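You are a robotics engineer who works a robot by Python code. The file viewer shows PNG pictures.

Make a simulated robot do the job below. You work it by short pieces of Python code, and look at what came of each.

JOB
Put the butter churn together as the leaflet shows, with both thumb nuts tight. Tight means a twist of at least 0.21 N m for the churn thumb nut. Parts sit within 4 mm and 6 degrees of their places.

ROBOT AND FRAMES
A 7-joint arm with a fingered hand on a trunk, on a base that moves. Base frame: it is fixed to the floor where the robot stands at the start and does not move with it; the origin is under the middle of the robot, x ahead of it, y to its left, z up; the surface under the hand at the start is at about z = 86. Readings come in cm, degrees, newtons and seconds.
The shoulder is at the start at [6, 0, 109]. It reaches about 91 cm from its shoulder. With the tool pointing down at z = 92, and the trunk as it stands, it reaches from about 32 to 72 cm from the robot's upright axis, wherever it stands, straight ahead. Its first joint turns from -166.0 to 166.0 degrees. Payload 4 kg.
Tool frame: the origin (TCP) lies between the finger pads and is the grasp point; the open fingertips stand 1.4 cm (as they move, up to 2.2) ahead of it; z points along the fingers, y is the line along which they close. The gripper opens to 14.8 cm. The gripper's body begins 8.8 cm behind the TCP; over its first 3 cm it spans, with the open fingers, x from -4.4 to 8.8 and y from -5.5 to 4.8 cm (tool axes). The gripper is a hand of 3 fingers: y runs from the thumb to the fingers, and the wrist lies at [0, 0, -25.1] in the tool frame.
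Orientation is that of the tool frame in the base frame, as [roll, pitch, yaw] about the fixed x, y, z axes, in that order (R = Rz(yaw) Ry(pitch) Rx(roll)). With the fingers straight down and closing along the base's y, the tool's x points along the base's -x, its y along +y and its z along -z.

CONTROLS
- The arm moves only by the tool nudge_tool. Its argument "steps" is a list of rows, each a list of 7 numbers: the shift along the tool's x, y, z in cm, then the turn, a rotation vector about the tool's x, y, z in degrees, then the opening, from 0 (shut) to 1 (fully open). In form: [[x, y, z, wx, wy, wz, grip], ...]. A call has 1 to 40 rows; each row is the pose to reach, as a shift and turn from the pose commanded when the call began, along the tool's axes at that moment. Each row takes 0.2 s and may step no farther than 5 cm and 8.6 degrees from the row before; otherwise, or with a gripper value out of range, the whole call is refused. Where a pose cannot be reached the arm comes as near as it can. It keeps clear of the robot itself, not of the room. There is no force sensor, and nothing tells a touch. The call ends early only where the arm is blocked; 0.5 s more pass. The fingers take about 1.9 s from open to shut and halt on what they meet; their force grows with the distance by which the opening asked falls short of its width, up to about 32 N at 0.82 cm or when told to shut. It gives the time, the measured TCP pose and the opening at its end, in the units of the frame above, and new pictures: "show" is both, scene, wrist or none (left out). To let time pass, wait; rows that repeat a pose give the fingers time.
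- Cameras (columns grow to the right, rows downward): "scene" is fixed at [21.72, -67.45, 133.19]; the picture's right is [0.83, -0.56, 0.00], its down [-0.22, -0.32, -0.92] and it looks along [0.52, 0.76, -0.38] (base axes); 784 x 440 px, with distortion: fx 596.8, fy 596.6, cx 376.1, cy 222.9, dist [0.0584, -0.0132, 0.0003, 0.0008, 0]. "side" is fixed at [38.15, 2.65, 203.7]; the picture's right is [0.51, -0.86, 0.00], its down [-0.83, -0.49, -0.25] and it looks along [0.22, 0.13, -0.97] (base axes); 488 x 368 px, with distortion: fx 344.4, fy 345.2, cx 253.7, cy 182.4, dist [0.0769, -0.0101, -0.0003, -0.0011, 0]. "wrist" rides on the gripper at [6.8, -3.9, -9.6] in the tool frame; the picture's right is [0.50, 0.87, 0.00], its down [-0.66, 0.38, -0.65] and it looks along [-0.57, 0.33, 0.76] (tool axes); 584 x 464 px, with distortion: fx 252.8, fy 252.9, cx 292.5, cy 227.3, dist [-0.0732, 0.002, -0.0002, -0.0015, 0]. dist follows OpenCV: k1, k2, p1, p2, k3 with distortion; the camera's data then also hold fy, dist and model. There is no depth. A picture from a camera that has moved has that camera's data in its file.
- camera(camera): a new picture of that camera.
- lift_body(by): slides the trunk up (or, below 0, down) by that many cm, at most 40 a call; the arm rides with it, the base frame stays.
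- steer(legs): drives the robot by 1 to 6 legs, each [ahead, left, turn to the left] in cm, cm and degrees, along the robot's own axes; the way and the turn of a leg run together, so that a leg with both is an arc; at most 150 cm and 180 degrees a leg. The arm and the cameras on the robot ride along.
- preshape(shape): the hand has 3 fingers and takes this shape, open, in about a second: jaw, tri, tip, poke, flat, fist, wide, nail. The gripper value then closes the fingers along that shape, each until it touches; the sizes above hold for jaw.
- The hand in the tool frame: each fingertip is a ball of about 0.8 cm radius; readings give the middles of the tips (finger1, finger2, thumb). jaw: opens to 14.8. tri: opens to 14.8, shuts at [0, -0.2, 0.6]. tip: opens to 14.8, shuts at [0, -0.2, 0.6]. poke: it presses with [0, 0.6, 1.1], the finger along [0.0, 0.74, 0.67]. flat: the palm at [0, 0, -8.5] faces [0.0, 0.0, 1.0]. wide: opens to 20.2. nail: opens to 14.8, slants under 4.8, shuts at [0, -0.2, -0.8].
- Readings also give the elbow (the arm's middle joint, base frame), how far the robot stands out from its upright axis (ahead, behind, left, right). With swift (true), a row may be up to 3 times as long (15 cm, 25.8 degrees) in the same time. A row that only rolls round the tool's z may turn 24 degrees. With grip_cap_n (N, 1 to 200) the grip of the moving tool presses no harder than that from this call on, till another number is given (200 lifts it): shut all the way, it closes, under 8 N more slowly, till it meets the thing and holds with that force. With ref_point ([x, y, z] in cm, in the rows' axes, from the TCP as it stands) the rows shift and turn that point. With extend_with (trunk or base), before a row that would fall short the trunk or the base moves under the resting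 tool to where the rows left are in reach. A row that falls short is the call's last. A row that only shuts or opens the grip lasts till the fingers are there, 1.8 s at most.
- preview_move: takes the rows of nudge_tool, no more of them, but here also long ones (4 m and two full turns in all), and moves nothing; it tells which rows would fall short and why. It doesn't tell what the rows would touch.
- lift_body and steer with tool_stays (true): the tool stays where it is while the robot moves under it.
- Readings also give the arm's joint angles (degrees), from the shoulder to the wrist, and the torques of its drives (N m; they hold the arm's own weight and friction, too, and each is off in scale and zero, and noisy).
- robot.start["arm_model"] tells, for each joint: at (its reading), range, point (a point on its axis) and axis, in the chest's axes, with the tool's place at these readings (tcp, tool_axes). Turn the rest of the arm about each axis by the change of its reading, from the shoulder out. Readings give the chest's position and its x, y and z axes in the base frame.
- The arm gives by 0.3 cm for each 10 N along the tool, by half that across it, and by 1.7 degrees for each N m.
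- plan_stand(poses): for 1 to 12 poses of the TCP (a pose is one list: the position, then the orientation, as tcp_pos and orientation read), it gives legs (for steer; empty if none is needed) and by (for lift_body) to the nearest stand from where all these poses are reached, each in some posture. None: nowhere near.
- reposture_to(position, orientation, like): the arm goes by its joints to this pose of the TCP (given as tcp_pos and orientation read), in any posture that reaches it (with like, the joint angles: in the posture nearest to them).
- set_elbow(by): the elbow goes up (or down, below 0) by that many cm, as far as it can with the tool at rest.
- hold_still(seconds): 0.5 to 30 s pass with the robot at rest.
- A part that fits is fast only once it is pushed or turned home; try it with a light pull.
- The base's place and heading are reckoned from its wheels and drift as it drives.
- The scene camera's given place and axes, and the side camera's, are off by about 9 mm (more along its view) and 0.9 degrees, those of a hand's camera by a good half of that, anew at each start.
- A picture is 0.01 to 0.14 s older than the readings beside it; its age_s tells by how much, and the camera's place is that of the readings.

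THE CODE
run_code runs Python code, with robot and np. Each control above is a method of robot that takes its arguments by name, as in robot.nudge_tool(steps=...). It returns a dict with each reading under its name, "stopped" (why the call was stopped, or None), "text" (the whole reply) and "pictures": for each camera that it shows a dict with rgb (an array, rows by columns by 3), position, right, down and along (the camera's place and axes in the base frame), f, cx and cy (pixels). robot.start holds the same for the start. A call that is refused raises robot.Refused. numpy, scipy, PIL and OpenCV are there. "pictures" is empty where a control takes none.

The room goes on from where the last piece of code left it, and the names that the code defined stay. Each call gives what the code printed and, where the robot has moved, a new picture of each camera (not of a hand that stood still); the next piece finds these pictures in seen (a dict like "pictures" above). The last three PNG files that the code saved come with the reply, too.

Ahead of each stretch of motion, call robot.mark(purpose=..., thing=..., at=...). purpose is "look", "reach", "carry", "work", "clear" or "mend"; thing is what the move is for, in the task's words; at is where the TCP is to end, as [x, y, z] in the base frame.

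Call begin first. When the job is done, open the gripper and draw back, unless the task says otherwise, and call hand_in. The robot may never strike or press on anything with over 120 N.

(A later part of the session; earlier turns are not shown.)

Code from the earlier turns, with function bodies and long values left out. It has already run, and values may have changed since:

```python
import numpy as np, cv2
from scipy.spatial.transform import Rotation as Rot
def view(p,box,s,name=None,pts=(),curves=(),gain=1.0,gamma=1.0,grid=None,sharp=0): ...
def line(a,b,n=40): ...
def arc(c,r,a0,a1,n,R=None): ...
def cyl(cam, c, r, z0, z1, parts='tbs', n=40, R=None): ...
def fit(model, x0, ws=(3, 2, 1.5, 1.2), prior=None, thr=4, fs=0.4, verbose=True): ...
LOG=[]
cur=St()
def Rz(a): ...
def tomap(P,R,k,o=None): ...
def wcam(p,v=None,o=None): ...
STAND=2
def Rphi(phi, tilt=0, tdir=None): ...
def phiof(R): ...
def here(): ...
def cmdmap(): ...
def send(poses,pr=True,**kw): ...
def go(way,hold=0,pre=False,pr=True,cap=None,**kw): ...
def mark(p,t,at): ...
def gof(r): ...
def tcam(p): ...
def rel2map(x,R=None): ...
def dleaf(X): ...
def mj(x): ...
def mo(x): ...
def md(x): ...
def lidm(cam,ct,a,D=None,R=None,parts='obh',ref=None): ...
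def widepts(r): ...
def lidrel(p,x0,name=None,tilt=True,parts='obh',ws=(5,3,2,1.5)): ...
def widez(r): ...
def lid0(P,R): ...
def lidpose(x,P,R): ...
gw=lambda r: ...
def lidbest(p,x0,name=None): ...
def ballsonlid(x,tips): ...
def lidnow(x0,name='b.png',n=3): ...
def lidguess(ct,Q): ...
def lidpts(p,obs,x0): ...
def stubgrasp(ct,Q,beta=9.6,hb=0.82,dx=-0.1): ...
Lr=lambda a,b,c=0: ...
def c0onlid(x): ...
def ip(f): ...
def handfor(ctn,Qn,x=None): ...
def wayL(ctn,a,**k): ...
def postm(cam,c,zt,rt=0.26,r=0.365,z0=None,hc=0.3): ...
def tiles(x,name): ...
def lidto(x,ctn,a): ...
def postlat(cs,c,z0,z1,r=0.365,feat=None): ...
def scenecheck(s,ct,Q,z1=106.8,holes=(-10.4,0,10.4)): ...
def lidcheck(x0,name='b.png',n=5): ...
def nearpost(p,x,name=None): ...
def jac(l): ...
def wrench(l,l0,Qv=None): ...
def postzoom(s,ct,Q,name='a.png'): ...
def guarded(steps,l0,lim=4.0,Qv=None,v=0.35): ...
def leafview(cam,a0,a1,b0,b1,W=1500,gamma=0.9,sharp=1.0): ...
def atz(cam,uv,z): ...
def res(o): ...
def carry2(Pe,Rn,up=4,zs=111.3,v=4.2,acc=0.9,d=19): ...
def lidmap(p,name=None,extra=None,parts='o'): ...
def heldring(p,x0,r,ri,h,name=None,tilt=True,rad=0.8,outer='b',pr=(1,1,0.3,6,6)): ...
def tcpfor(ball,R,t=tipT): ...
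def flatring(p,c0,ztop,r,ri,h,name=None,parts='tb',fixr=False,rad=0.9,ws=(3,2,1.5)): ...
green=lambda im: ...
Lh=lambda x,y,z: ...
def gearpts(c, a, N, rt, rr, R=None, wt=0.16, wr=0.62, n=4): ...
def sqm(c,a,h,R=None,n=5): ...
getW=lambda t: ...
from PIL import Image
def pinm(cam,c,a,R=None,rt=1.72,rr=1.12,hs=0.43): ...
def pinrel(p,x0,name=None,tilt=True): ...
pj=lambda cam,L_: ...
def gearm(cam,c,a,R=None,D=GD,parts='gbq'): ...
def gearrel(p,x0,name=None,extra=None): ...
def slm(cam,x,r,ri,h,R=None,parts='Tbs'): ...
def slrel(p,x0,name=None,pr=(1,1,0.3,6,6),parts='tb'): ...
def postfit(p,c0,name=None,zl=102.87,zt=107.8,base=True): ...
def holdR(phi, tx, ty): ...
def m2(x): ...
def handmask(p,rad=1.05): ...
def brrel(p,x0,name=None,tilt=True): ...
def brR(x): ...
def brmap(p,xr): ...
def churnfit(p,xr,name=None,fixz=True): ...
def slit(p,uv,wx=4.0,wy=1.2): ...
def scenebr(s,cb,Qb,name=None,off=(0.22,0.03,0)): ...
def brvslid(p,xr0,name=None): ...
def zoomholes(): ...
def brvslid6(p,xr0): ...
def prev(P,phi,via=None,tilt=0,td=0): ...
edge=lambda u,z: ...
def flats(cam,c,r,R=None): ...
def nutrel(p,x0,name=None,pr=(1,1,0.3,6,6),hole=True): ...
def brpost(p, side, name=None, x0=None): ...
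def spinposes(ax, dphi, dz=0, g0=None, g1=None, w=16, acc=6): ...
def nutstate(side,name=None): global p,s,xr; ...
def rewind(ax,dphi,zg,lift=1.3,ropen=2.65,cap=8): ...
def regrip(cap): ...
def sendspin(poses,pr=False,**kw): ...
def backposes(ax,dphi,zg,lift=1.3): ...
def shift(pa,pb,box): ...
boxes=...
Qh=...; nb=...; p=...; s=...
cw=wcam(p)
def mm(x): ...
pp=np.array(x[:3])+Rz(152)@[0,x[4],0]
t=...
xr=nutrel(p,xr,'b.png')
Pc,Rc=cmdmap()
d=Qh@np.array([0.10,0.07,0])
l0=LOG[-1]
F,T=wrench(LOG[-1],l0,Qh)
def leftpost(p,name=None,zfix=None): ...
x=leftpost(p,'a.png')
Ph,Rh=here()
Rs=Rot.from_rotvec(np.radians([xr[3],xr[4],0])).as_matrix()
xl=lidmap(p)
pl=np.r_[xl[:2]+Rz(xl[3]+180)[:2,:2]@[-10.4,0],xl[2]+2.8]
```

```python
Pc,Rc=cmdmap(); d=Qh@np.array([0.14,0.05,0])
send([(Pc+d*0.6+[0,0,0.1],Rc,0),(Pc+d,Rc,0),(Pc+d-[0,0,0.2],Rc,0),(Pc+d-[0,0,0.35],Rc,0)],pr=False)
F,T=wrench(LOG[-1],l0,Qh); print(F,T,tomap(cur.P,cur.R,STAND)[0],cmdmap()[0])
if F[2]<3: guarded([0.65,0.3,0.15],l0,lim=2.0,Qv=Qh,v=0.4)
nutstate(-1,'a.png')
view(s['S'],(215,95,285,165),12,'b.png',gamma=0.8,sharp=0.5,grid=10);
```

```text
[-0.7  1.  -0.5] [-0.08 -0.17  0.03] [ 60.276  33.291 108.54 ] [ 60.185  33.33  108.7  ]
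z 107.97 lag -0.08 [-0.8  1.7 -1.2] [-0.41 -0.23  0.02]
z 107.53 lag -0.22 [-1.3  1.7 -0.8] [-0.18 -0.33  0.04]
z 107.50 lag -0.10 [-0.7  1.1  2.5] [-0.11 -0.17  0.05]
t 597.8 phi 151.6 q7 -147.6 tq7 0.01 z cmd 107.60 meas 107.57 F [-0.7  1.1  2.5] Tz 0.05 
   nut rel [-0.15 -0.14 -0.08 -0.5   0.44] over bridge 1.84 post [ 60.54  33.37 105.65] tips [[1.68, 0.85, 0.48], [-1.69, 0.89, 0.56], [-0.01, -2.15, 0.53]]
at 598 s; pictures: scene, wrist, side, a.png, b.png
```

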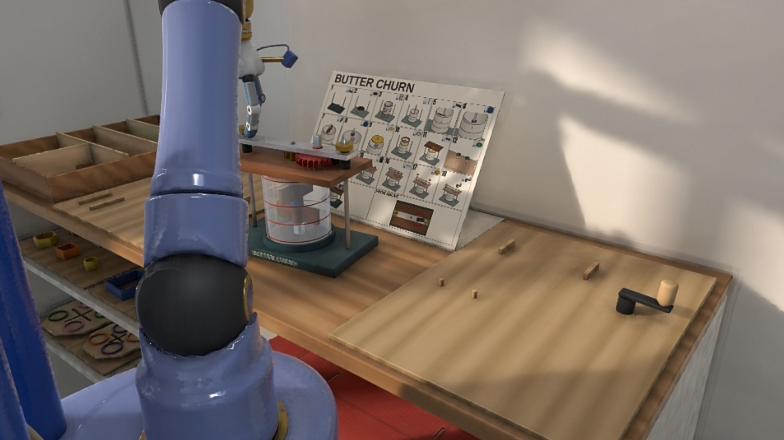

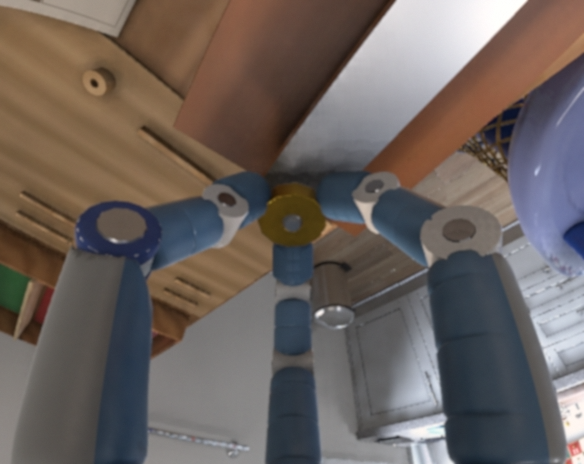

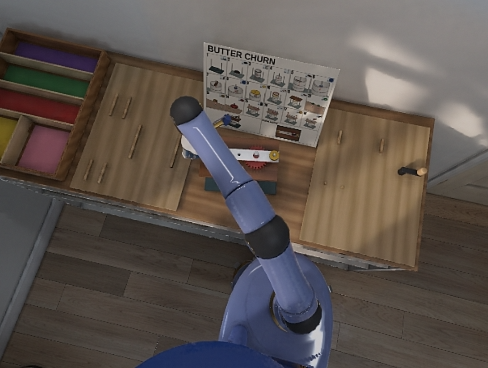

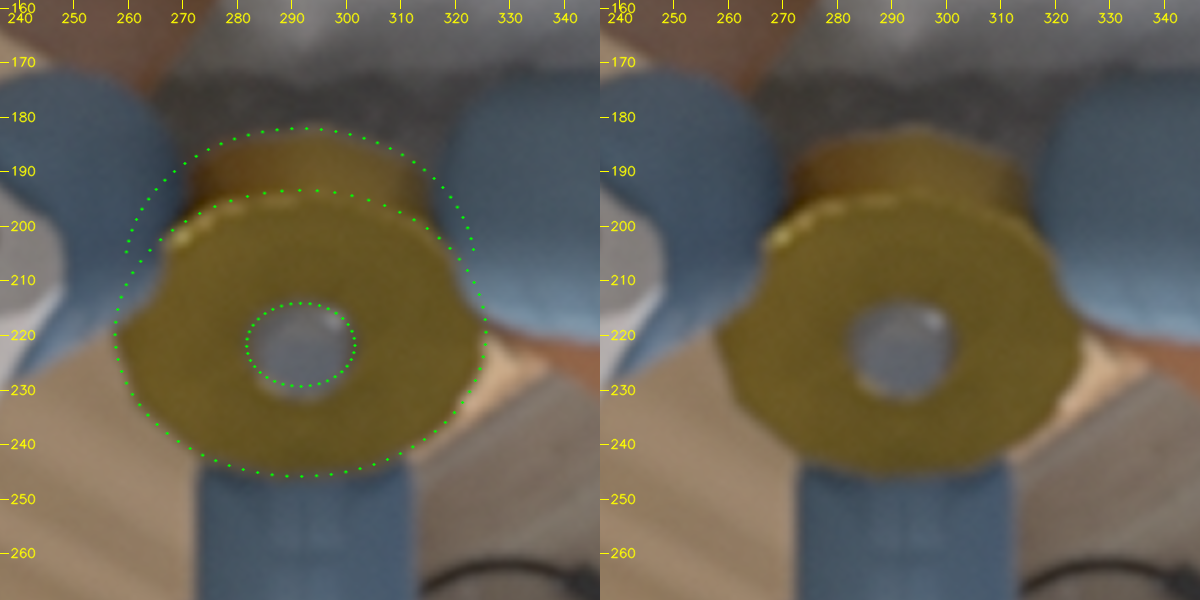

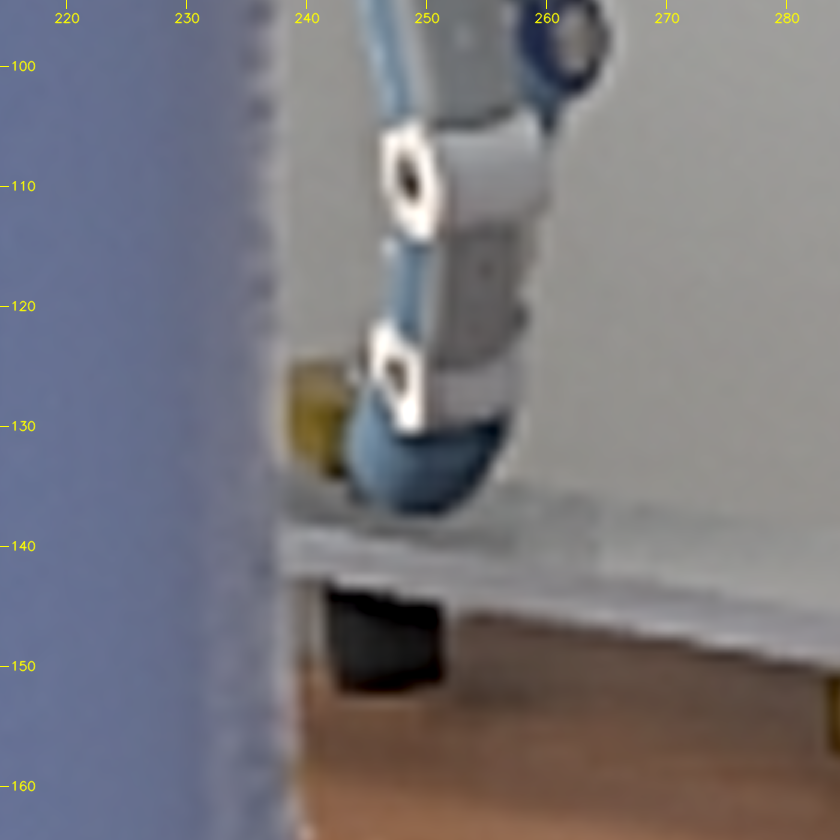

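```python
AX=cmdmap()[0]+rel2map([-0.13,-0.12,0]); mark('work','thumb nut',[AX[0],AX[1],107.2]); print(AX)
sendspin(spinposes(AX,-308,-0.12,w=18,acc=6)); print('q7',cur.r['joint angles'][6],'tq7',cur.r['joint torques'][6],wrench(LOG[-1],l0)[0])
def stroke(zg,ang=-318,back=318,cap=8,lift=0):
    Pc,Rc=cmdmap(); send([(Pc,Rc,gof(2.65))],pr=False)
    o=backposes(AX,back,zg,lift=lift); sendspin(o); q0=cur.r['joint angles'][6]
    regrip(cap)
    if ang: sendspin(spinposes(AX,ang,ang*0.125/318,w=18,acc=6))
    print('t',cur.r['clock'],'q7',q0,cur.r['joint angles'][6],'tq7',cur.r['joint torques'][6],cur.r['fingertips'])
xr=np.array([-0.1,-0.1,-0.1,0,0]); nutstate(-1)
stroke(107.58)
xr=np.array([-0.05,0,-0.1,0,0]); nutstate(-1,'a.png')
view(s['S'],(215,95,285,165),12,'b.png',gamma=0.8,sharp=0.5,grid=10);
```

```text
[ 60.357  33.375 107.6  ]
q7 141.4 tq7 0.03 [-0.6  1.4  2.3]
t 602.3 phi -156.4 q7 141.4 tq7 0.03 z cmd 107.48 meas 107.49 F [-0.  -1.5  2.3] Tz 0.08 
   nut rel [-0.22 -0.1   0.06  0.86  0.86] over bridge 1.73 post [ 60.49  33.5  105.82] tips [[1.68, 0.85, 0.48], [-1.69, 0.89, 0.56], [0.04, -1.95, 0.48]]
t 613.1 q7 -157.3 141.1 tq7 0.03 [[1.69, 1.03, 0.65], [-1.83, 1.02, 0.48], [-0.03, -1.92, 0.58]]
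t 613.1 phi -156.2 q7 141.1 tq7 0.03 z cmd 107.45 meas 107.33 F [ 0.6  1.2 -0.6] Tz 0.08 
   nut rel [-0.05  0.01  0.06  0.    0.5 ] over bridge 1.63 post [ 60.37  33.38 105.75] tips [[1.69, 1.03, 0.65], [-1.83, 1.02, 0.48], [-0.03, -1.92, 0.58]]
at 613 s; pictures: scene, wrist, side, a.png, b.png
```

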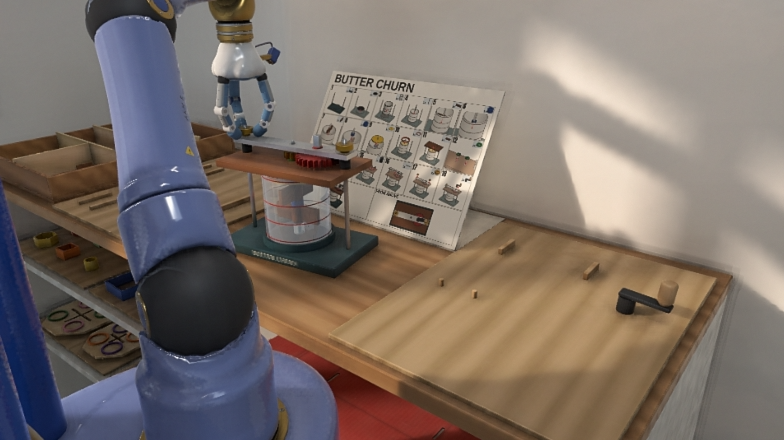

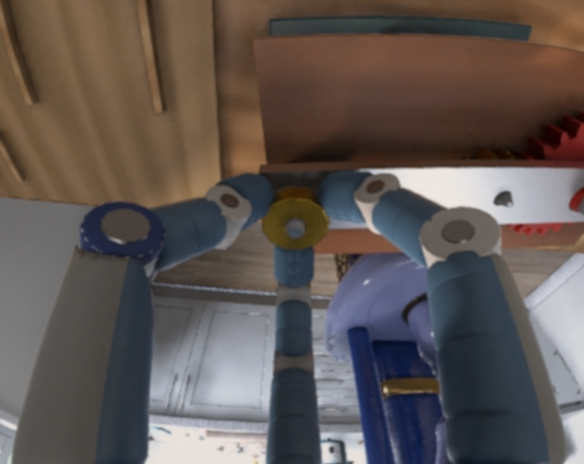

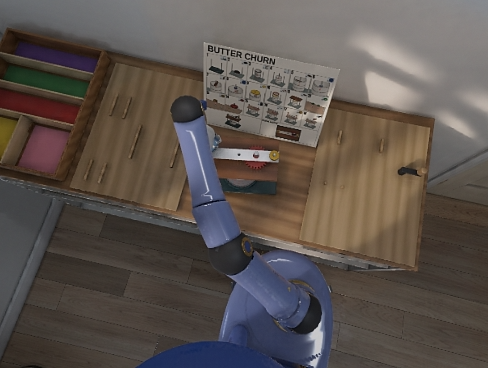

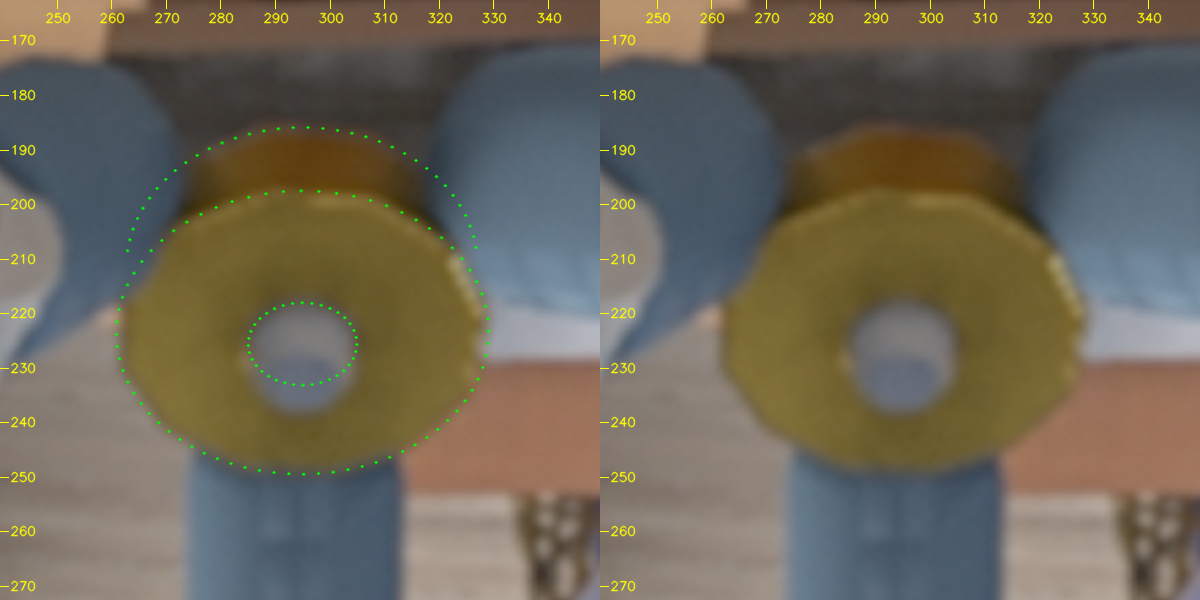

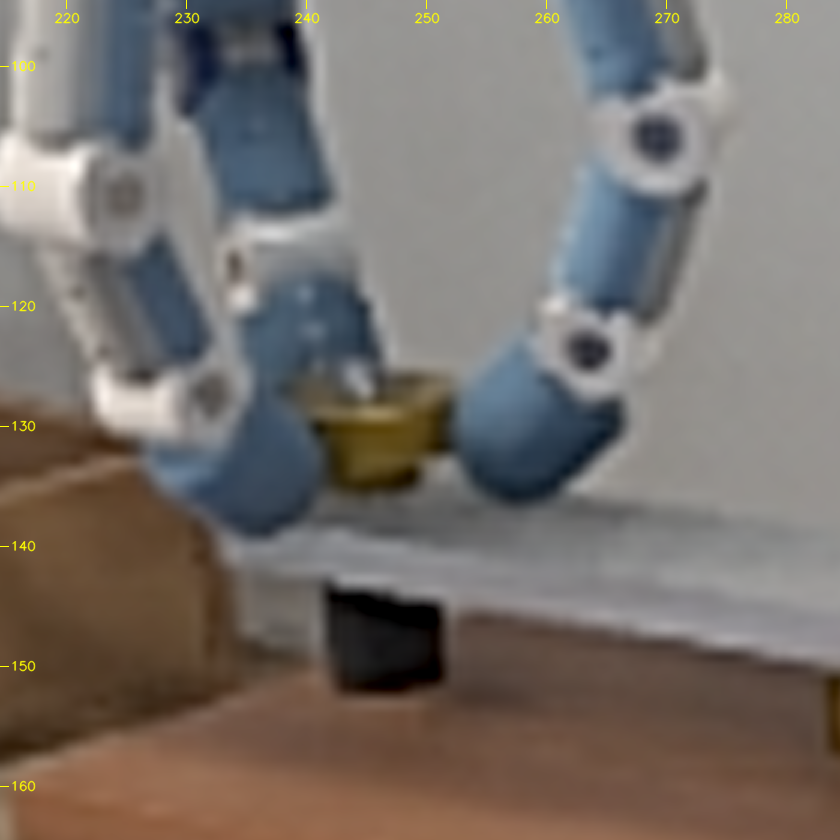

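```python
mark('work','left thumb nut',[AX[0],AX[1],107.4])
stroke(107.5)
nutstate(-1,'n3')
```

```text
t 624.2 q7 -157.3 141.0 tq7 0.02 [[1.8, 1.03, 0.56], [-1.7, 0.97, 0.54], [0.01, -1.91, 0.47]]
Traceback (most recent call last):
  File "code338", line 3, in <module>
    nutstate(-1,'n3')
    ~~~~~~~~^^^^^^^^^
  File "code319", line 14, in nutstate
    xr=nutrel(p,xr,name); pp,x=brpost(p,side)
  File "code312", line 15, in nutrel
    if name: show(mm,x,name,600,margin=20,clean=True,gamma=0.7)
             ~~~~^^^^^^^^^^^^^^^^^^^^^^^^^^^^^^^^^^^^^^^^^^^^^^
  File "code10", line 73, in show
    Image.fromarray(im).save(name)
    ~~~~~~~~~~~~~~~~~~~~~~~~^^^^^^
ValueError: unknown file extension:
at 624 s; pictures: scene, wrist, side
```

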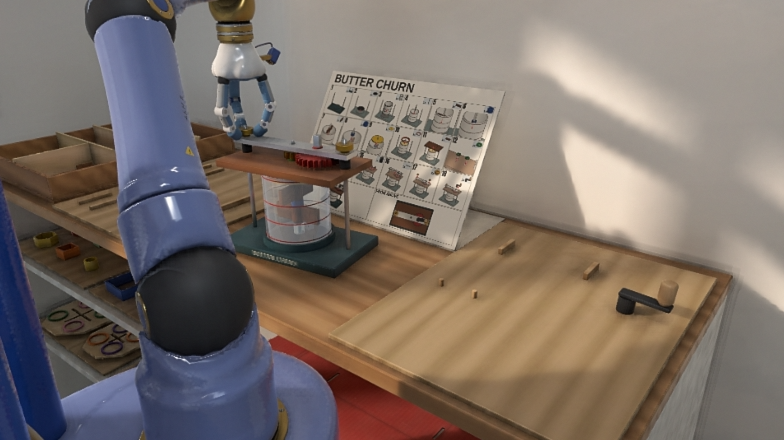

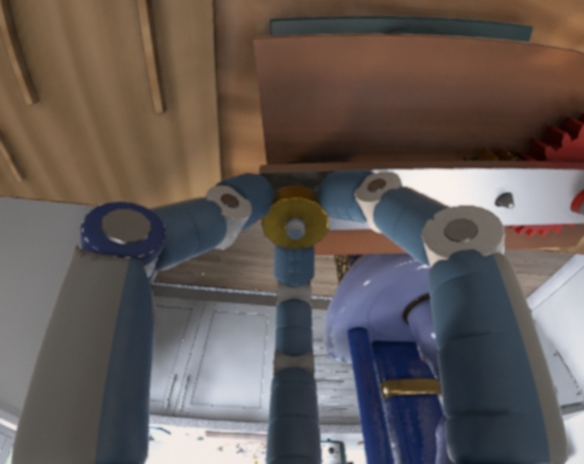

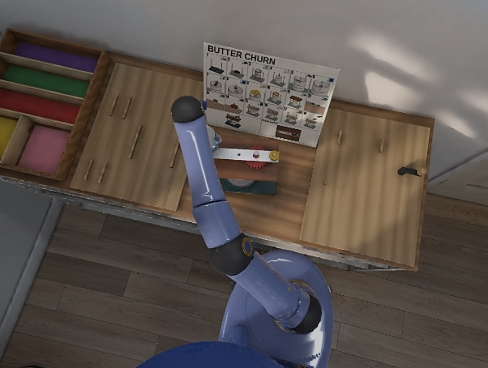

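```python
nutstate(-1,'n3.png')
print(boxes)
```

```text
t 624.2 phi -156.2 q7 141.0 tq7 0.02 z cmd 107.38 meas 107.24 F [ 2.4 -0.1 -1.2] Tz 0.07 
   nut rel [-0.07 -0.01  0.03  1.63  0.52] over bridge 1.52 post [ 60.48  33.26 105.75] tips [[1.8, 1.03, 0.56], [-1.7, 0.97, 0.54], [0.01, -1.91, 0.47]]
{'baseR': (325, 250, 382, 280), 'baseF': (255, 252, 310, 272), 'lidcorner': (318, 172, 345, 190), 'lidback': (358, 154, 378, 176), 'sleeveR': (336, 161, 354, 172), 'brL': (236, 128, 262, 156), 'topL': (238, 120, 252, 134), 'leaf': (440, 100, 490, 160)}
at 624 s; pictures: n3.png
```

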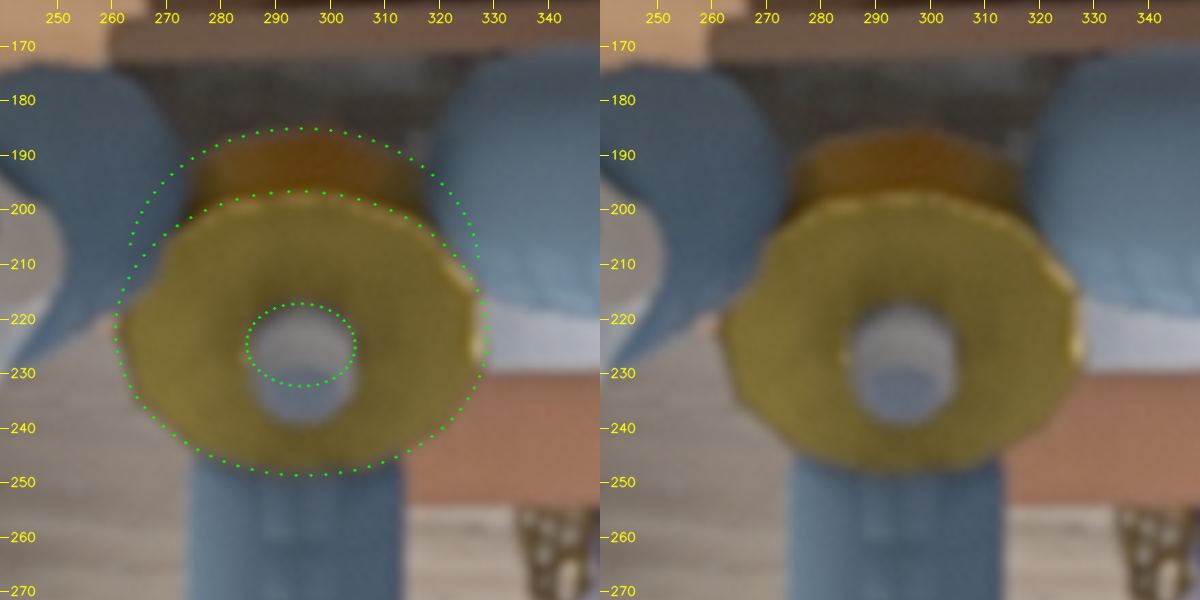

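```python
Sflat=s['S']
stroke(107.43)
nutstate(-1,'n4.png')
for k,b in boxes.items(): print(k,shift(Sflat,s['S'],b))
```

```text
t 635.8 q7 -157.3 142.0 tq7 0.02 [[1.69, 0.9, 0.54], [-1.86, 0.85, 0.68], [-0.05, -1.88, 0.48]]
t 635.8 phi -156.6 q7 142.0 tq7 0.02 z cmd 107.31 meas 107.13 F [-4.4 -1.7 -1.3] Tz 0.07 
   nut rel [ 0.11 -0.02 -0.04  1.04  0.05] over bridge 1.35 post [ 60.52  33.39 105.74] tips [[1.69, 0.9, 0.54], [-1.86, 0.85, 0.68], [-0.05, -1.88, 0.48]]
baseR (array([0.01, 0.01], dtype=float32), 0.999)
baseF (array([-0.01,  0.01], dtype=float32), 0.999)
lidcorner (array([0.08, 0.05], dtype=float32), 0.99)
lidback (array([0.13, 0.04], dtype=float32), 0.987)
sleeveR (array([ 0.26, -0.02], dtype=float32), 0.975)
brL (array([0.08, 0.28], dtype=float32), 0.971)
topL (array([0.43, 0.31], dtype=float32), 0.86)
leaf (array([-0.02, -0.01], dtype=float32), 0.999)
at 636 s; pictures: scene, wrist, side, n4.png
```

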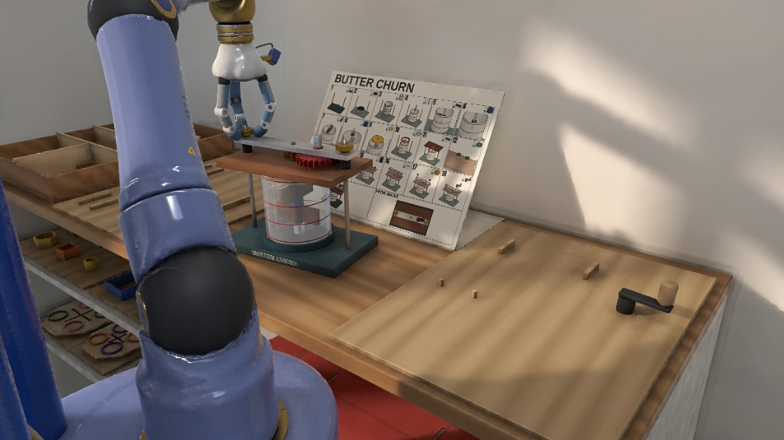

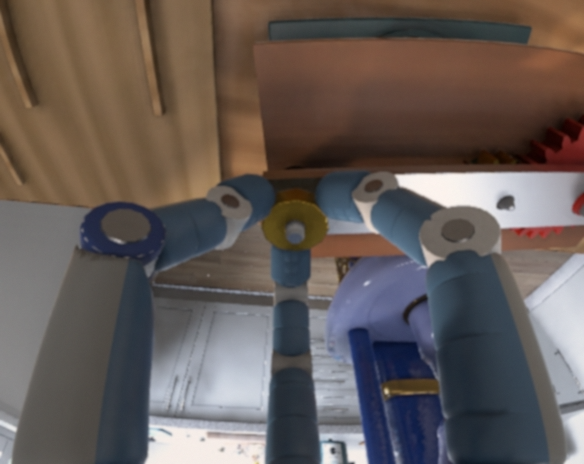

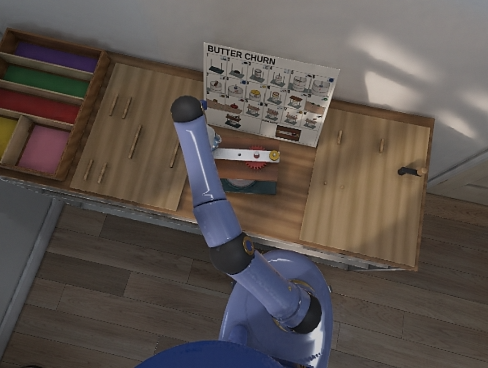

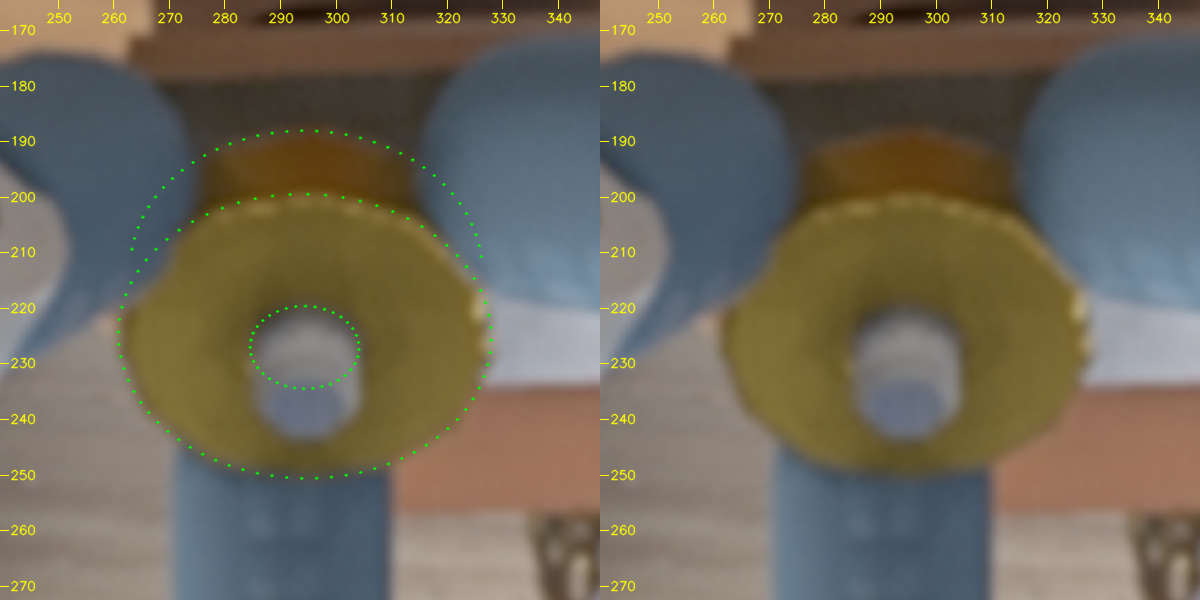

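```python
Sflat2=s['S']
def turn(a,w=10):
    sendspin(spinposes(AX,-a,-a*0.10/318,w=w,acc=5))
    Pc,Rc=cmdmap(); Pm,Rm=tomap(cur.P,cur.R,STAND)
    print('t',cur.r['clock'],'phi cmd %.1f meas %.1f'%(phiof(Rc),phiof(Rm)),'q7',cur.r['joint angles'][6],'tq7',cur.r['joint torques'][6],cur.r['fingertips'])
    return cur.r['joint torques'][6]
stroke(107.35,ang=-70,cap=14)
tot=1262+70
for i in range(5):
    if cur.r['joint torques'][6]>0.1: break
    turn(20); tot+=20
print(tot)
nutstate(-1,'n5.png')
for k,b in boxes.items(): print(k,shift(Sflat,s['S'],b))
```

```text
t 644.3 q7 -157.5 -92.3 tq7 0.08 [[0.8, 1.35, 0.75], [-1.11, 1.02, 0.45], [-0.12, -2.41, 0.51]]
t 645.4 phi cmd 72.0 meas 72.7 q7 -73.2 tq7 0.17 [[1.15, 1.09, 0.94], [-1.56, 0.76, 0.5], [-0.12, -2.41, 0.51]]
1352
t 645.4 phi 72.6 q7 -73.2 tq7 0.17 z cmd 107.32 meas 107.32 F [1.4 8.8 3. ] Tz 0.21 
   nut rel [-0.02 -0.05  0.03 -6.46 -3.35] over bridge 1.64 post [ 60.63  33.06 105.71] tips [[1.15, 1.09, 0.94], [-1.56, 0.76, 0.5], [-0.12, -2.41, 0.51]]
baseR (array([ 0.04, -0.02], dtype=float32), 0.999)
baseF (array([ 0.05, -0.01], dtype=float32), 0.999)
lidcorner (array([ 0.08, -0.08], dtype=float32), 0.988)
lidback (array([ 0.12, -0.03], dtype=float32), 0.984)
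sleeveR (array([-0.11, -0.06], dtype=float32), 0.996)
brL (array([-0.16,  0.1 ], dtype=float32), 0.904)
topL (array([0.4 , 0.28], dtype=float32), 0.831)
leaf (array([ 0.04, -0.  ], dtype=float32), 0.981)
at 645 s; pictures: scene, wrist, side, n5.png
```

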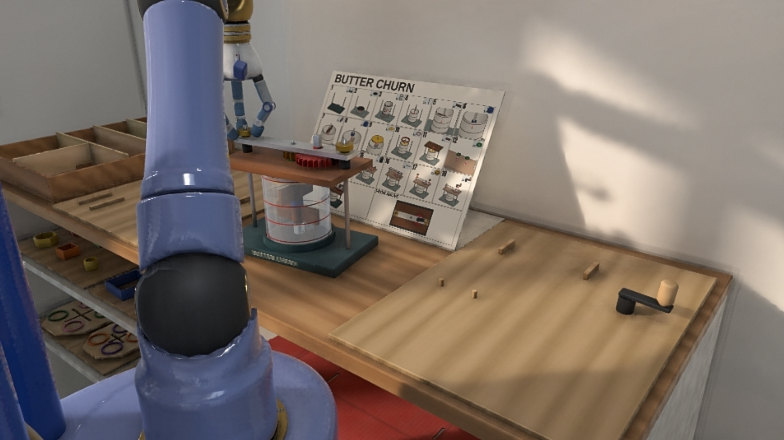

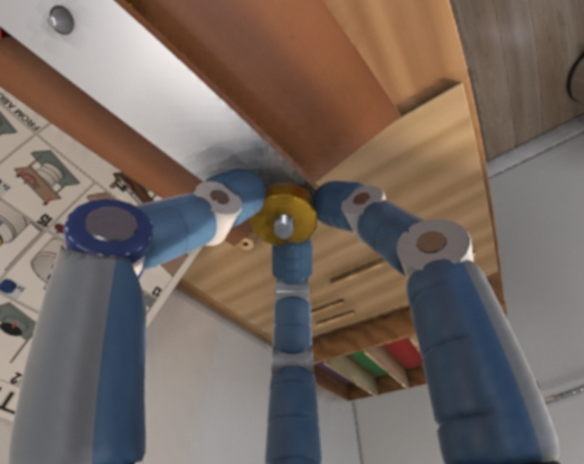

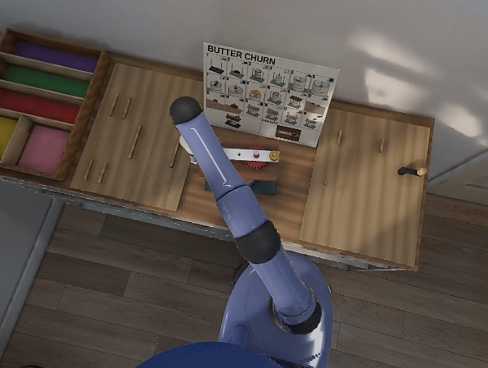

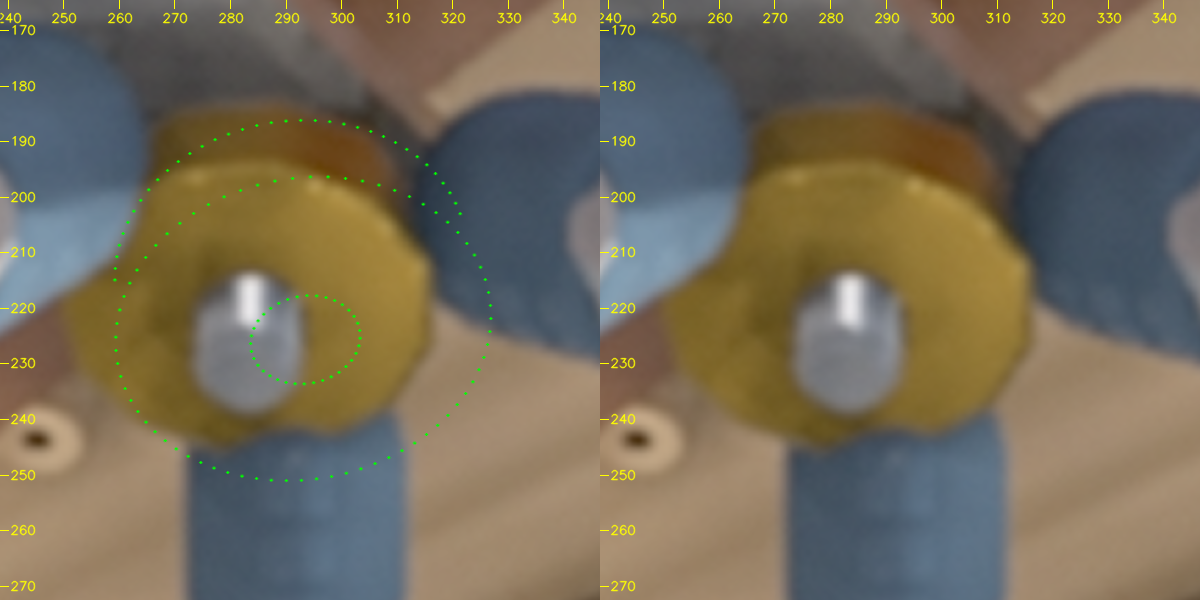

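```python
def circ3(t):
    t=np.array(t)[:,:2]; A=2*(t[1:]-t[0]); b=(t[1:]**2).sum(1)-(t[0]**2).sum(); c=np.linalg.solve(A,b); return c,np.linalg.norm(t[0]-c)
for l in LOG[-16:]:
    P=np.array(l['tcp_pos']); R=Rot.from_euler('xyz',l['orientation'],degrees=True).as_matrix(); Pm,Rm=tomap(P,R,STAND)
    c,r=circ3(l['fingertips']); n=Pm+Rm@[c[0],c[1],0]
    tilt=np.degrees(Rm[:2,2])
    print(l['clock'],'phi %.0f'%phiof(Rm),Pm.round(2),'cmd-meas',(l['cmdP']-P).round(2),'tilt',tilt.round(1),'c',c.round(2),'r %.2f'%r,'nut',n[:2].round(2),'tq7',l['joint torques'][6],np.round(l['joint angles']).astype(int),l['fingertips'])
```

```text
607.6 phi 162 [ 60.38  33.37 107.44] cmd-meas [-0.02  0.    0.14] tilt [-0.  -0.3] c [-0.03  0.  ] r 2.58 nut [60.35 33.39] tq7 0.01 [ -40   32    9   60   -5   89 -157] [[2.22, 1.26, 0.55], [-2.27, 1.29, 0.44], [-0.04, -2.58, 0.47]]
608.7 phi 162 [ 60.4   33.36 107.44] cmd-meas [-0.04  0.01  0.14] tilt [ 0.1 -0.1] c [-0.01  0.03] r 2.04 nut [60.37 33.35] tq7 -0.03 [ -40   32    9   60   -5   89 -157] [[1.8, 0.97, 0.54], [-1.81, 0.98, 0.65], [-0.08, -2.01, 0.6]]
613.1 phi -156 [ 60.57  33.49 107.36] cmd-meas [-0.21 -0.12  0.09] tilt [-0. -0.] c [-0.07  0.08] r 2.00 nut [60.49 33.42] tq7 0.03 [-72  39 -52  60  30  93 141] [[1.69, 1.03, 0.65], [-1.83, 1.02, 0.48], [-0.03, -1.92, 0.58]]
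614.5 phi -156 [ 60.56  33.52 107.33] cmd-meas [-0.2  -0.15  0.12] tilt [-0.1 -0.1] c [ 0.06 -0.03] r 2.62 nut [60.62 33.55] tq7 -0.03 [-72  39 -52  61  30  93 141] [[2.33, 1.27, 0.61], [-2.18, 1.32, 0.66], [0.01, -2.65, 0.6]]
618.3 phi 162 [ 60.5   33.47 107.34] cmd-meas [-0.14 -0.1   0.16] tilt [-0.  -0.3] c [ 0.01 -0.  ] r 2.65 nut [60.5  33.47] tq7 -0.02 [ -40   32   10   60   -5   89 -157] [[2.33, 1.27, 0.61], [-2.28, 1.33, 0.6], [0.01, -2.65, 0.6]]
619.8 phi 162 [ 60.36  33.31 107.24] cmd-meas [0.   0.06 0.26] tilt [-0.  -0.3] c [0.05 0.06] r 1.97 nut [60.34 33.23] tq7 -0.01 [ -40   32   10   60   -5   89 -157] [[1.82, 0.94, 0.5], [-1.7, 0.97, 0.54], [0.01, -1.91, 0.47]]
624.2 phi -156 [ 60.35  33.35 107.19] cmd-meas [0.01 0.02 0.19] tilt [-0.1  0.1] c [0.07 0.07] r 1.98 nut [60.4  33.27] tq7 0.02 [-72  39 -52  61  30  92 141] [[1.8, 1.03, 0.56], [-1.7, 0.97, 0.54], [0.01, -1.91, 0.47]]
625.6 phi -156 [ 60.36  33.4  107.17] cmd-meas [ 0.   -0.03  0.2 ] tilt [0.  0.1] c [ 0.02 -0.03] r 2.61 nut [60.38 33.42] tq7 -0.02 [-72  39 -52  61  30  92 141] [[2.25, 1.34, 0.57], [-2.21, 1.33, 0.58], [0.01, -2.64, 0.44]]
629.4 phi 162 [ 60.34  33.4  107.19] cmd-meas [ 0.02 -0.03  0.24] tilt [-0.1 -0.1] c [-0.   -0.05] r 2.65 nut [60.37 33.44] tq7 0.02 [ -40   32    9   60   -5   88 -157] [[2.25, 1.34, 0.57], [-2.29, 1.28, 0.64], [0.03, -2.7, 0.45]]
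631.3 phi 162 [ 60.3   33.37 107.15] cmd-meas [0.06 0.   0.28] tilt [-0.1 -0.3] c [0.05 0.04] r 2.01 nut [60.31 33.31] tq7 -0.03 [ -40   32    9   61   -5   88 -157] [[1.81, 1.01, 0.65], [-1.69, 1.03, 0.64], [-0.03, -1.97, 0.51]]
635.8 phi -157 [ 60.45  33.56 107.01] cmd-meas [-0.09 -0.19  0.3 ] tilt [-0.  -0.1] c [-0.07  0.07] r 1.95 nut [60.37 33.5 ] tq7 0.02 [-71  38 -51  61  29  92 142] [[1.69, 0.9, 0.54], [-1.86, 0.85, 0.68], [-0.05, -1.88, 0.48]]
636.9 phi -156 [ 60.36  33.46 107.09] cmd-meas [ 0.   -0.09  0.22] tilt [-0. -0.] c [0.   0.11] r 2.49 nut [60.35 33.35] tq7 -0.06 [-71  38 -50  61  29  92 142] [[2.26, 1.17, 0.48], [-2.26, 1.16, 0.61], [0.09, -2.38, 0.49]]
640.8 phi 162 [ 59.99  33.39 107.13] cmd-meas [ 0.37 -0.02  0.22] tilt [-0.6 -0.1] c [0.12 0.02] r 2.73 nut [60.06 33.29] tq7 -0.2 [ -41   31    8   61   -4   88 -158] [[1.83, 2.14, 0.59], [-2.3, 1.27, 0.6], [0.02, -2.71, 0.63]]
642.6 phi 162 [ 60.18  33.25 107.32] cmd-meas [0.18 0.12 0.03] tilt [-0.4 -0.4] c [ 0.55 -0.29] r 2.42 nut [60.76 33.04] tq7 -0.18 [ -41   31    8   61   -4   89 -158] [[1.22, 2.04, 0.87], [-1.58, 0.87, 0.61], [0.01, -2.65, 0.68]]
644.3 phi 93 [ 59.99  33.7  107.2 ] cmd-meas [ 0.37 -0.33  0.12] tilt [-0.3  0.1] c [ 0.13 -0.48] r 1.95 nut [60.35 33.36] tq7 0.08 [-48  31  -6  61   3  88 -92] [[0.8, 1.35, 0.75], [-1.11, 1.02, 0.45], [-0.12, -2.41, 0.51]]
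645.4 phi 73 [ 59.99  33.66 107.26] cmd-meas [ 0.37 -0.29  0.06] tilt [-0.5  0.1] c [-0.04 -0.46] r 1.95 nut [60.33 33.35] tq7 0.17 [-50  31  -8  61   5  88 -73] [[1.15, 1.09, 0.94], [-1.56, 0.76, 0.5], [-0.12, -2.41, 0.51]]
at 645 s; pictures: none, as the robot has not moved
```

```python
mark('mend','left thumb nut',[AX[0],AX[1],107.6])
Pc,Rc=cmdmap(); Pn=np.array([AX[0],AX[1],107.6])
send([(Pc+[0,0,0.08],Rc,gof(2.4)),(Pn,Rc,gof(2.6)),(Pn,Rc,gof(2.6))],pr=False)
def st():
    l=LOG[-1]; Pm,Rm=tomap(cur.P,cur.R,STAND); c,r=circ3(l['fingertips']); n=Pm+Rm@[c[0],c[1],0]
    print(l['clock'],'phi cmd %.1f meas %.1f'%(phiof(cmdmap()[1]),phiof(Rm)),Pm.round(2),'cmd-meas',(l['cmdP']-cur.P).round(2),'c',c.round(2),'r %.2f'%r,'nut',n[:2].round(2),'q7',l['joint angles'][6],'tq7',l['joint torques'][6],l['fingertips'])
st()
nutstate(-1,'n6.png')
for k,b in boxes.items(): print(k,shift(Sflat,s['S'],b))
```

```text
647.1 phi cmd 72.0 meas 72.0 [ 60.37  33.54 107.48] cmd-meas [-0.01 -0.17  0.12] c [0.06 0.01] r 2.63 nut [60.32 33.51] q7 -72.7 tq7 -0.01 [[2.33, 1.32, 0.52], [-2.27, 1.22, 0.57], [0.02, -2.62, 0.55]]
t 647.1 phi 72.0 q7 -72.7 tq7 -0.01 z cmd 107.60 meas 107.54 F [-0.5  0.3  0.1] Tz 0.03 
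   nut rel [ -0.1   -0.07   0.08  -3.59 -26.81] over bridge 1.89 post [ 60.28  33.81 105.74] tips [[2.33, 1.32, 0.52], [-2.27, 1.22, 0.57], [0.02, -2.62, 0.55]]
baseR (array([ 0.  , -0.01], dtype=float32), 0.999)
baseF (array([ 0.08, -0.01], dtype=float32), 0.999)
lidcorner (array([ 0.09, -0.09], dtype=float32), 0.989)
lidback (array([ 0.16, -0.03], dtype=float32), 0.987)
sleeveR (array([-0.01, -0.11], dtype=float32), 0.995)
brL (array([ 0.34, -0.06], dtype=float32), 0.88)
topL (array([2.94, 0.79], dtype=float32), 0.715)
leaf (array([0.06, 0.  ], dtype=float32), 0.977)
at 647 s; pictures: scene, wrist, side, n6.png
```

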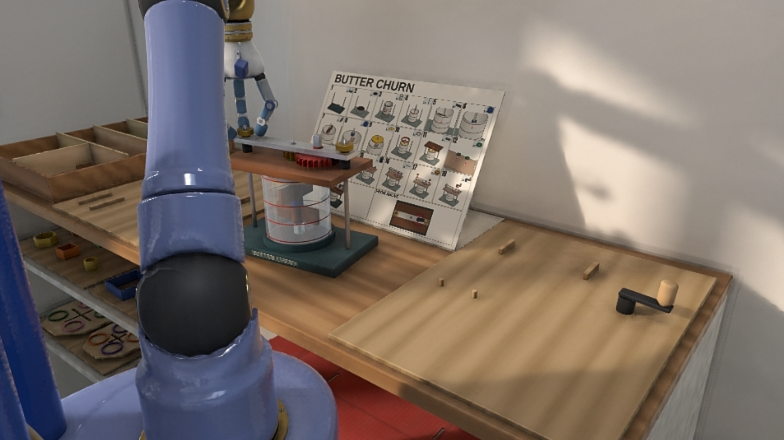

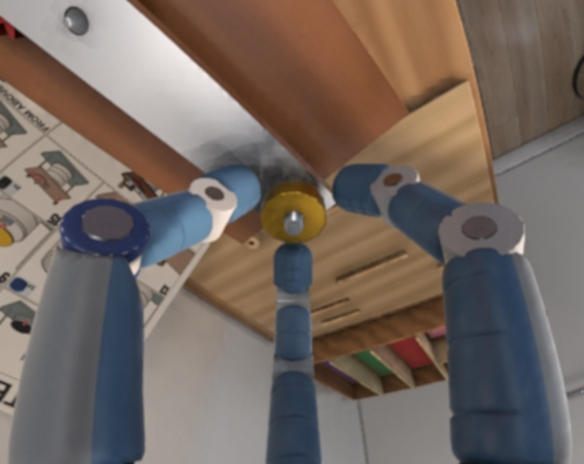

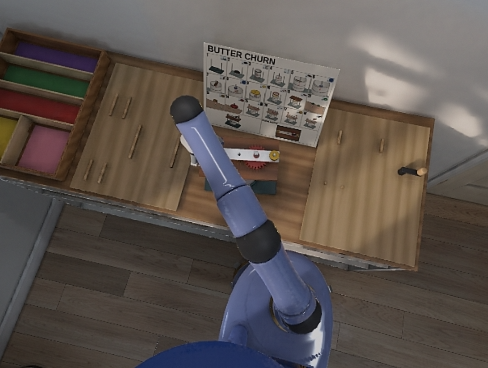

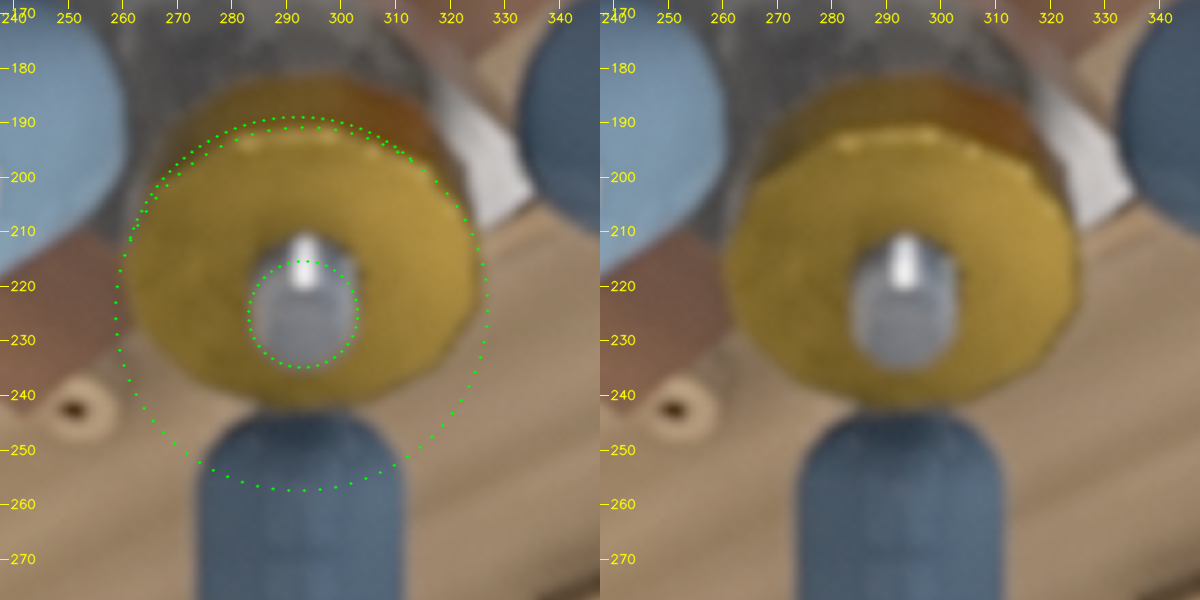

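```python
xr=nutrel(s['W'],np.array([0,0,-0.45,0,0.]),'n6.png',pr=(1,1,0.5,0.5,0.5)); print(xr.round(2))
```

```text
fit [ 0.032 -0.065 -0.474  1.407 -0.802] sd [0.021 0.004 0.03  0.534 0.541] med 0.24 n 112 / 144
[ 0.03 -0.06 -0.47  1.41 -0.8 ]
at 647 s; pictures: n6.png
```

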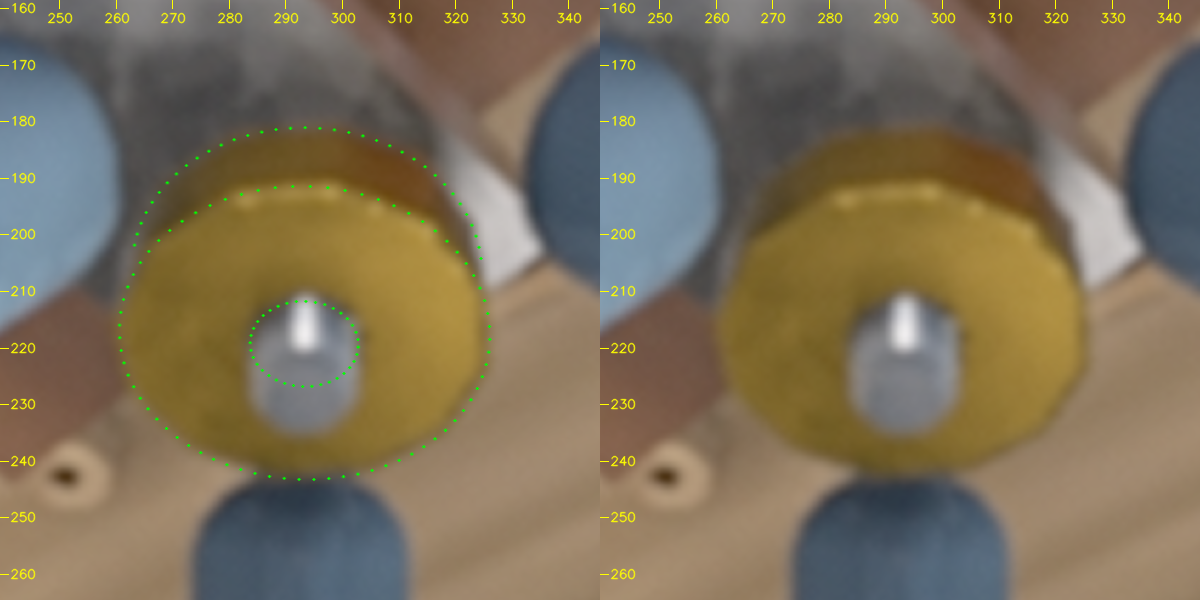

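```python
mark('work','left thumb nut',[AX[0],AX[1],107.46])
Pc,Rc=cmdmap(); Pn=np.array([AX[0],AX[1],107.46])
send([(Pn,Rc,0)]*4,pr=False,grip_cap_n=14); st()
def turn(a,w=10,dz=0):
    sendspin(spinposes(AX,-a,dz,w=w,acc=5)); st(); return cur.r['joint torques'][6]
tot=1352
for i in range(4):
    tq=turn(15); tot+=15
    if tq>0.12: break
print(tot)
xr=np.array([0,0,-0.3,0,0.])
nutstate(-1,'n7.png')
for k,b in boxes.items(): print(k,shift(Sflat,s['S'],b))
```

```text
648.4 phi cmd 72.0 meas 71.9 [ 60.4   33.53 107.33] cmd-meas [-0.04 -0.16  0.13] c [-0.03  0.  ] r 1.95 nut [60.42 33.55] q7 -72.7 tq7 -0.03 [[1.67, 0.97, 0.58], [-1.71, 1.0, 0.45], [0.02, -1.95, 0.6]]
649.3 phi cmd 57.0 meas 57.3 [ 60.41  33.56 107.33] cmd-meas [-0.05 -0.19  0.13] c [-0.03 -0.06] r 1.98 nut [60.46 33.52] q7 -58.6 tq7 -0.02 [[1.67, 0.97, 0.58], [-1.71, 1.0, 0.45], [0.01, -2.04, 0.52]]
650.3 phi cmd 42.0 meas 41.8 [ 60.39  33.54 107.31] cmd-meas [-0.03 -0.17  0.15] c [-0.03 -0.06] r 1.98 nut [60.43 33.49] q7 -44.0 tq7 0.02 [[1.67, 0.97, 0.58], [-1.71, 1.0, 0.45], [0.01, -2.04, 0.52]]
651.1 phi cmd 27.0 meas 27.2 [ 60.41  33.57 107.32] cmd-meas [-0.05 -0.2   0.14] c [-0.03 -0.06] r 1.98 nut [60.43 33.51] q7 -30.1 tq7 -0.04 [[1.67, 0.97, 0.58], [-1.71, 1.0, 0.45], [0.01, -2.04, 0.52]]
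652.1 phi cmd 12.0 meas 11.8 [ 60.42  33.56 107.32] cmd-meas [-0.06 -0.19  0.14] c [ 0.02 -0.08] r 1.96 nut [60.37 33.49] q7 -15.4 tq7 0.02 [[1.67, 0.97, 0.58], [-1.68, 0.88, 0.46], [0.01, -2.04, 0.52]]
1412
t 652.1 phi 11.8 q7 -15.4 tq7 0.02 z cmd 107.46 meas 107.30 F [-0.5  0.3  0.3] Tz 0.06 
   nut rel [ 0.   -0.07 -0.28  1.2   0.04] over bridge 1.31 post [ 60.55  33.41 105.71] tips [[1.67, 0.97, 0.58], [-1.68, 0.88, 0.46], [0.01, -2.04, 0.52]]
baseR (array([ 0.01, -0.02], dtype=float32), 0.998)
baseF (array([ 0.06, -0.  ], dtype=float32), 0.998)
lidcorner (array([ 0.01, -0.12], dtype=float32), 0.991)
lidback (array([ 0.09, -0.06], dtype=float32), 0.994)
sleeveR (array([-0.14, -0.14], dtype=float32), 0.992)
brL (array([ 0.  , -0.18], dtype=float32), 0.736)
topL (array([ 4.79, -1.7 ], dtype=float32), 0.505)
leaf (array([ 0.06, -0.04], dtype=float32), 0.978)
at 652 s; pictures: scene, wrist, side, n7.png
```

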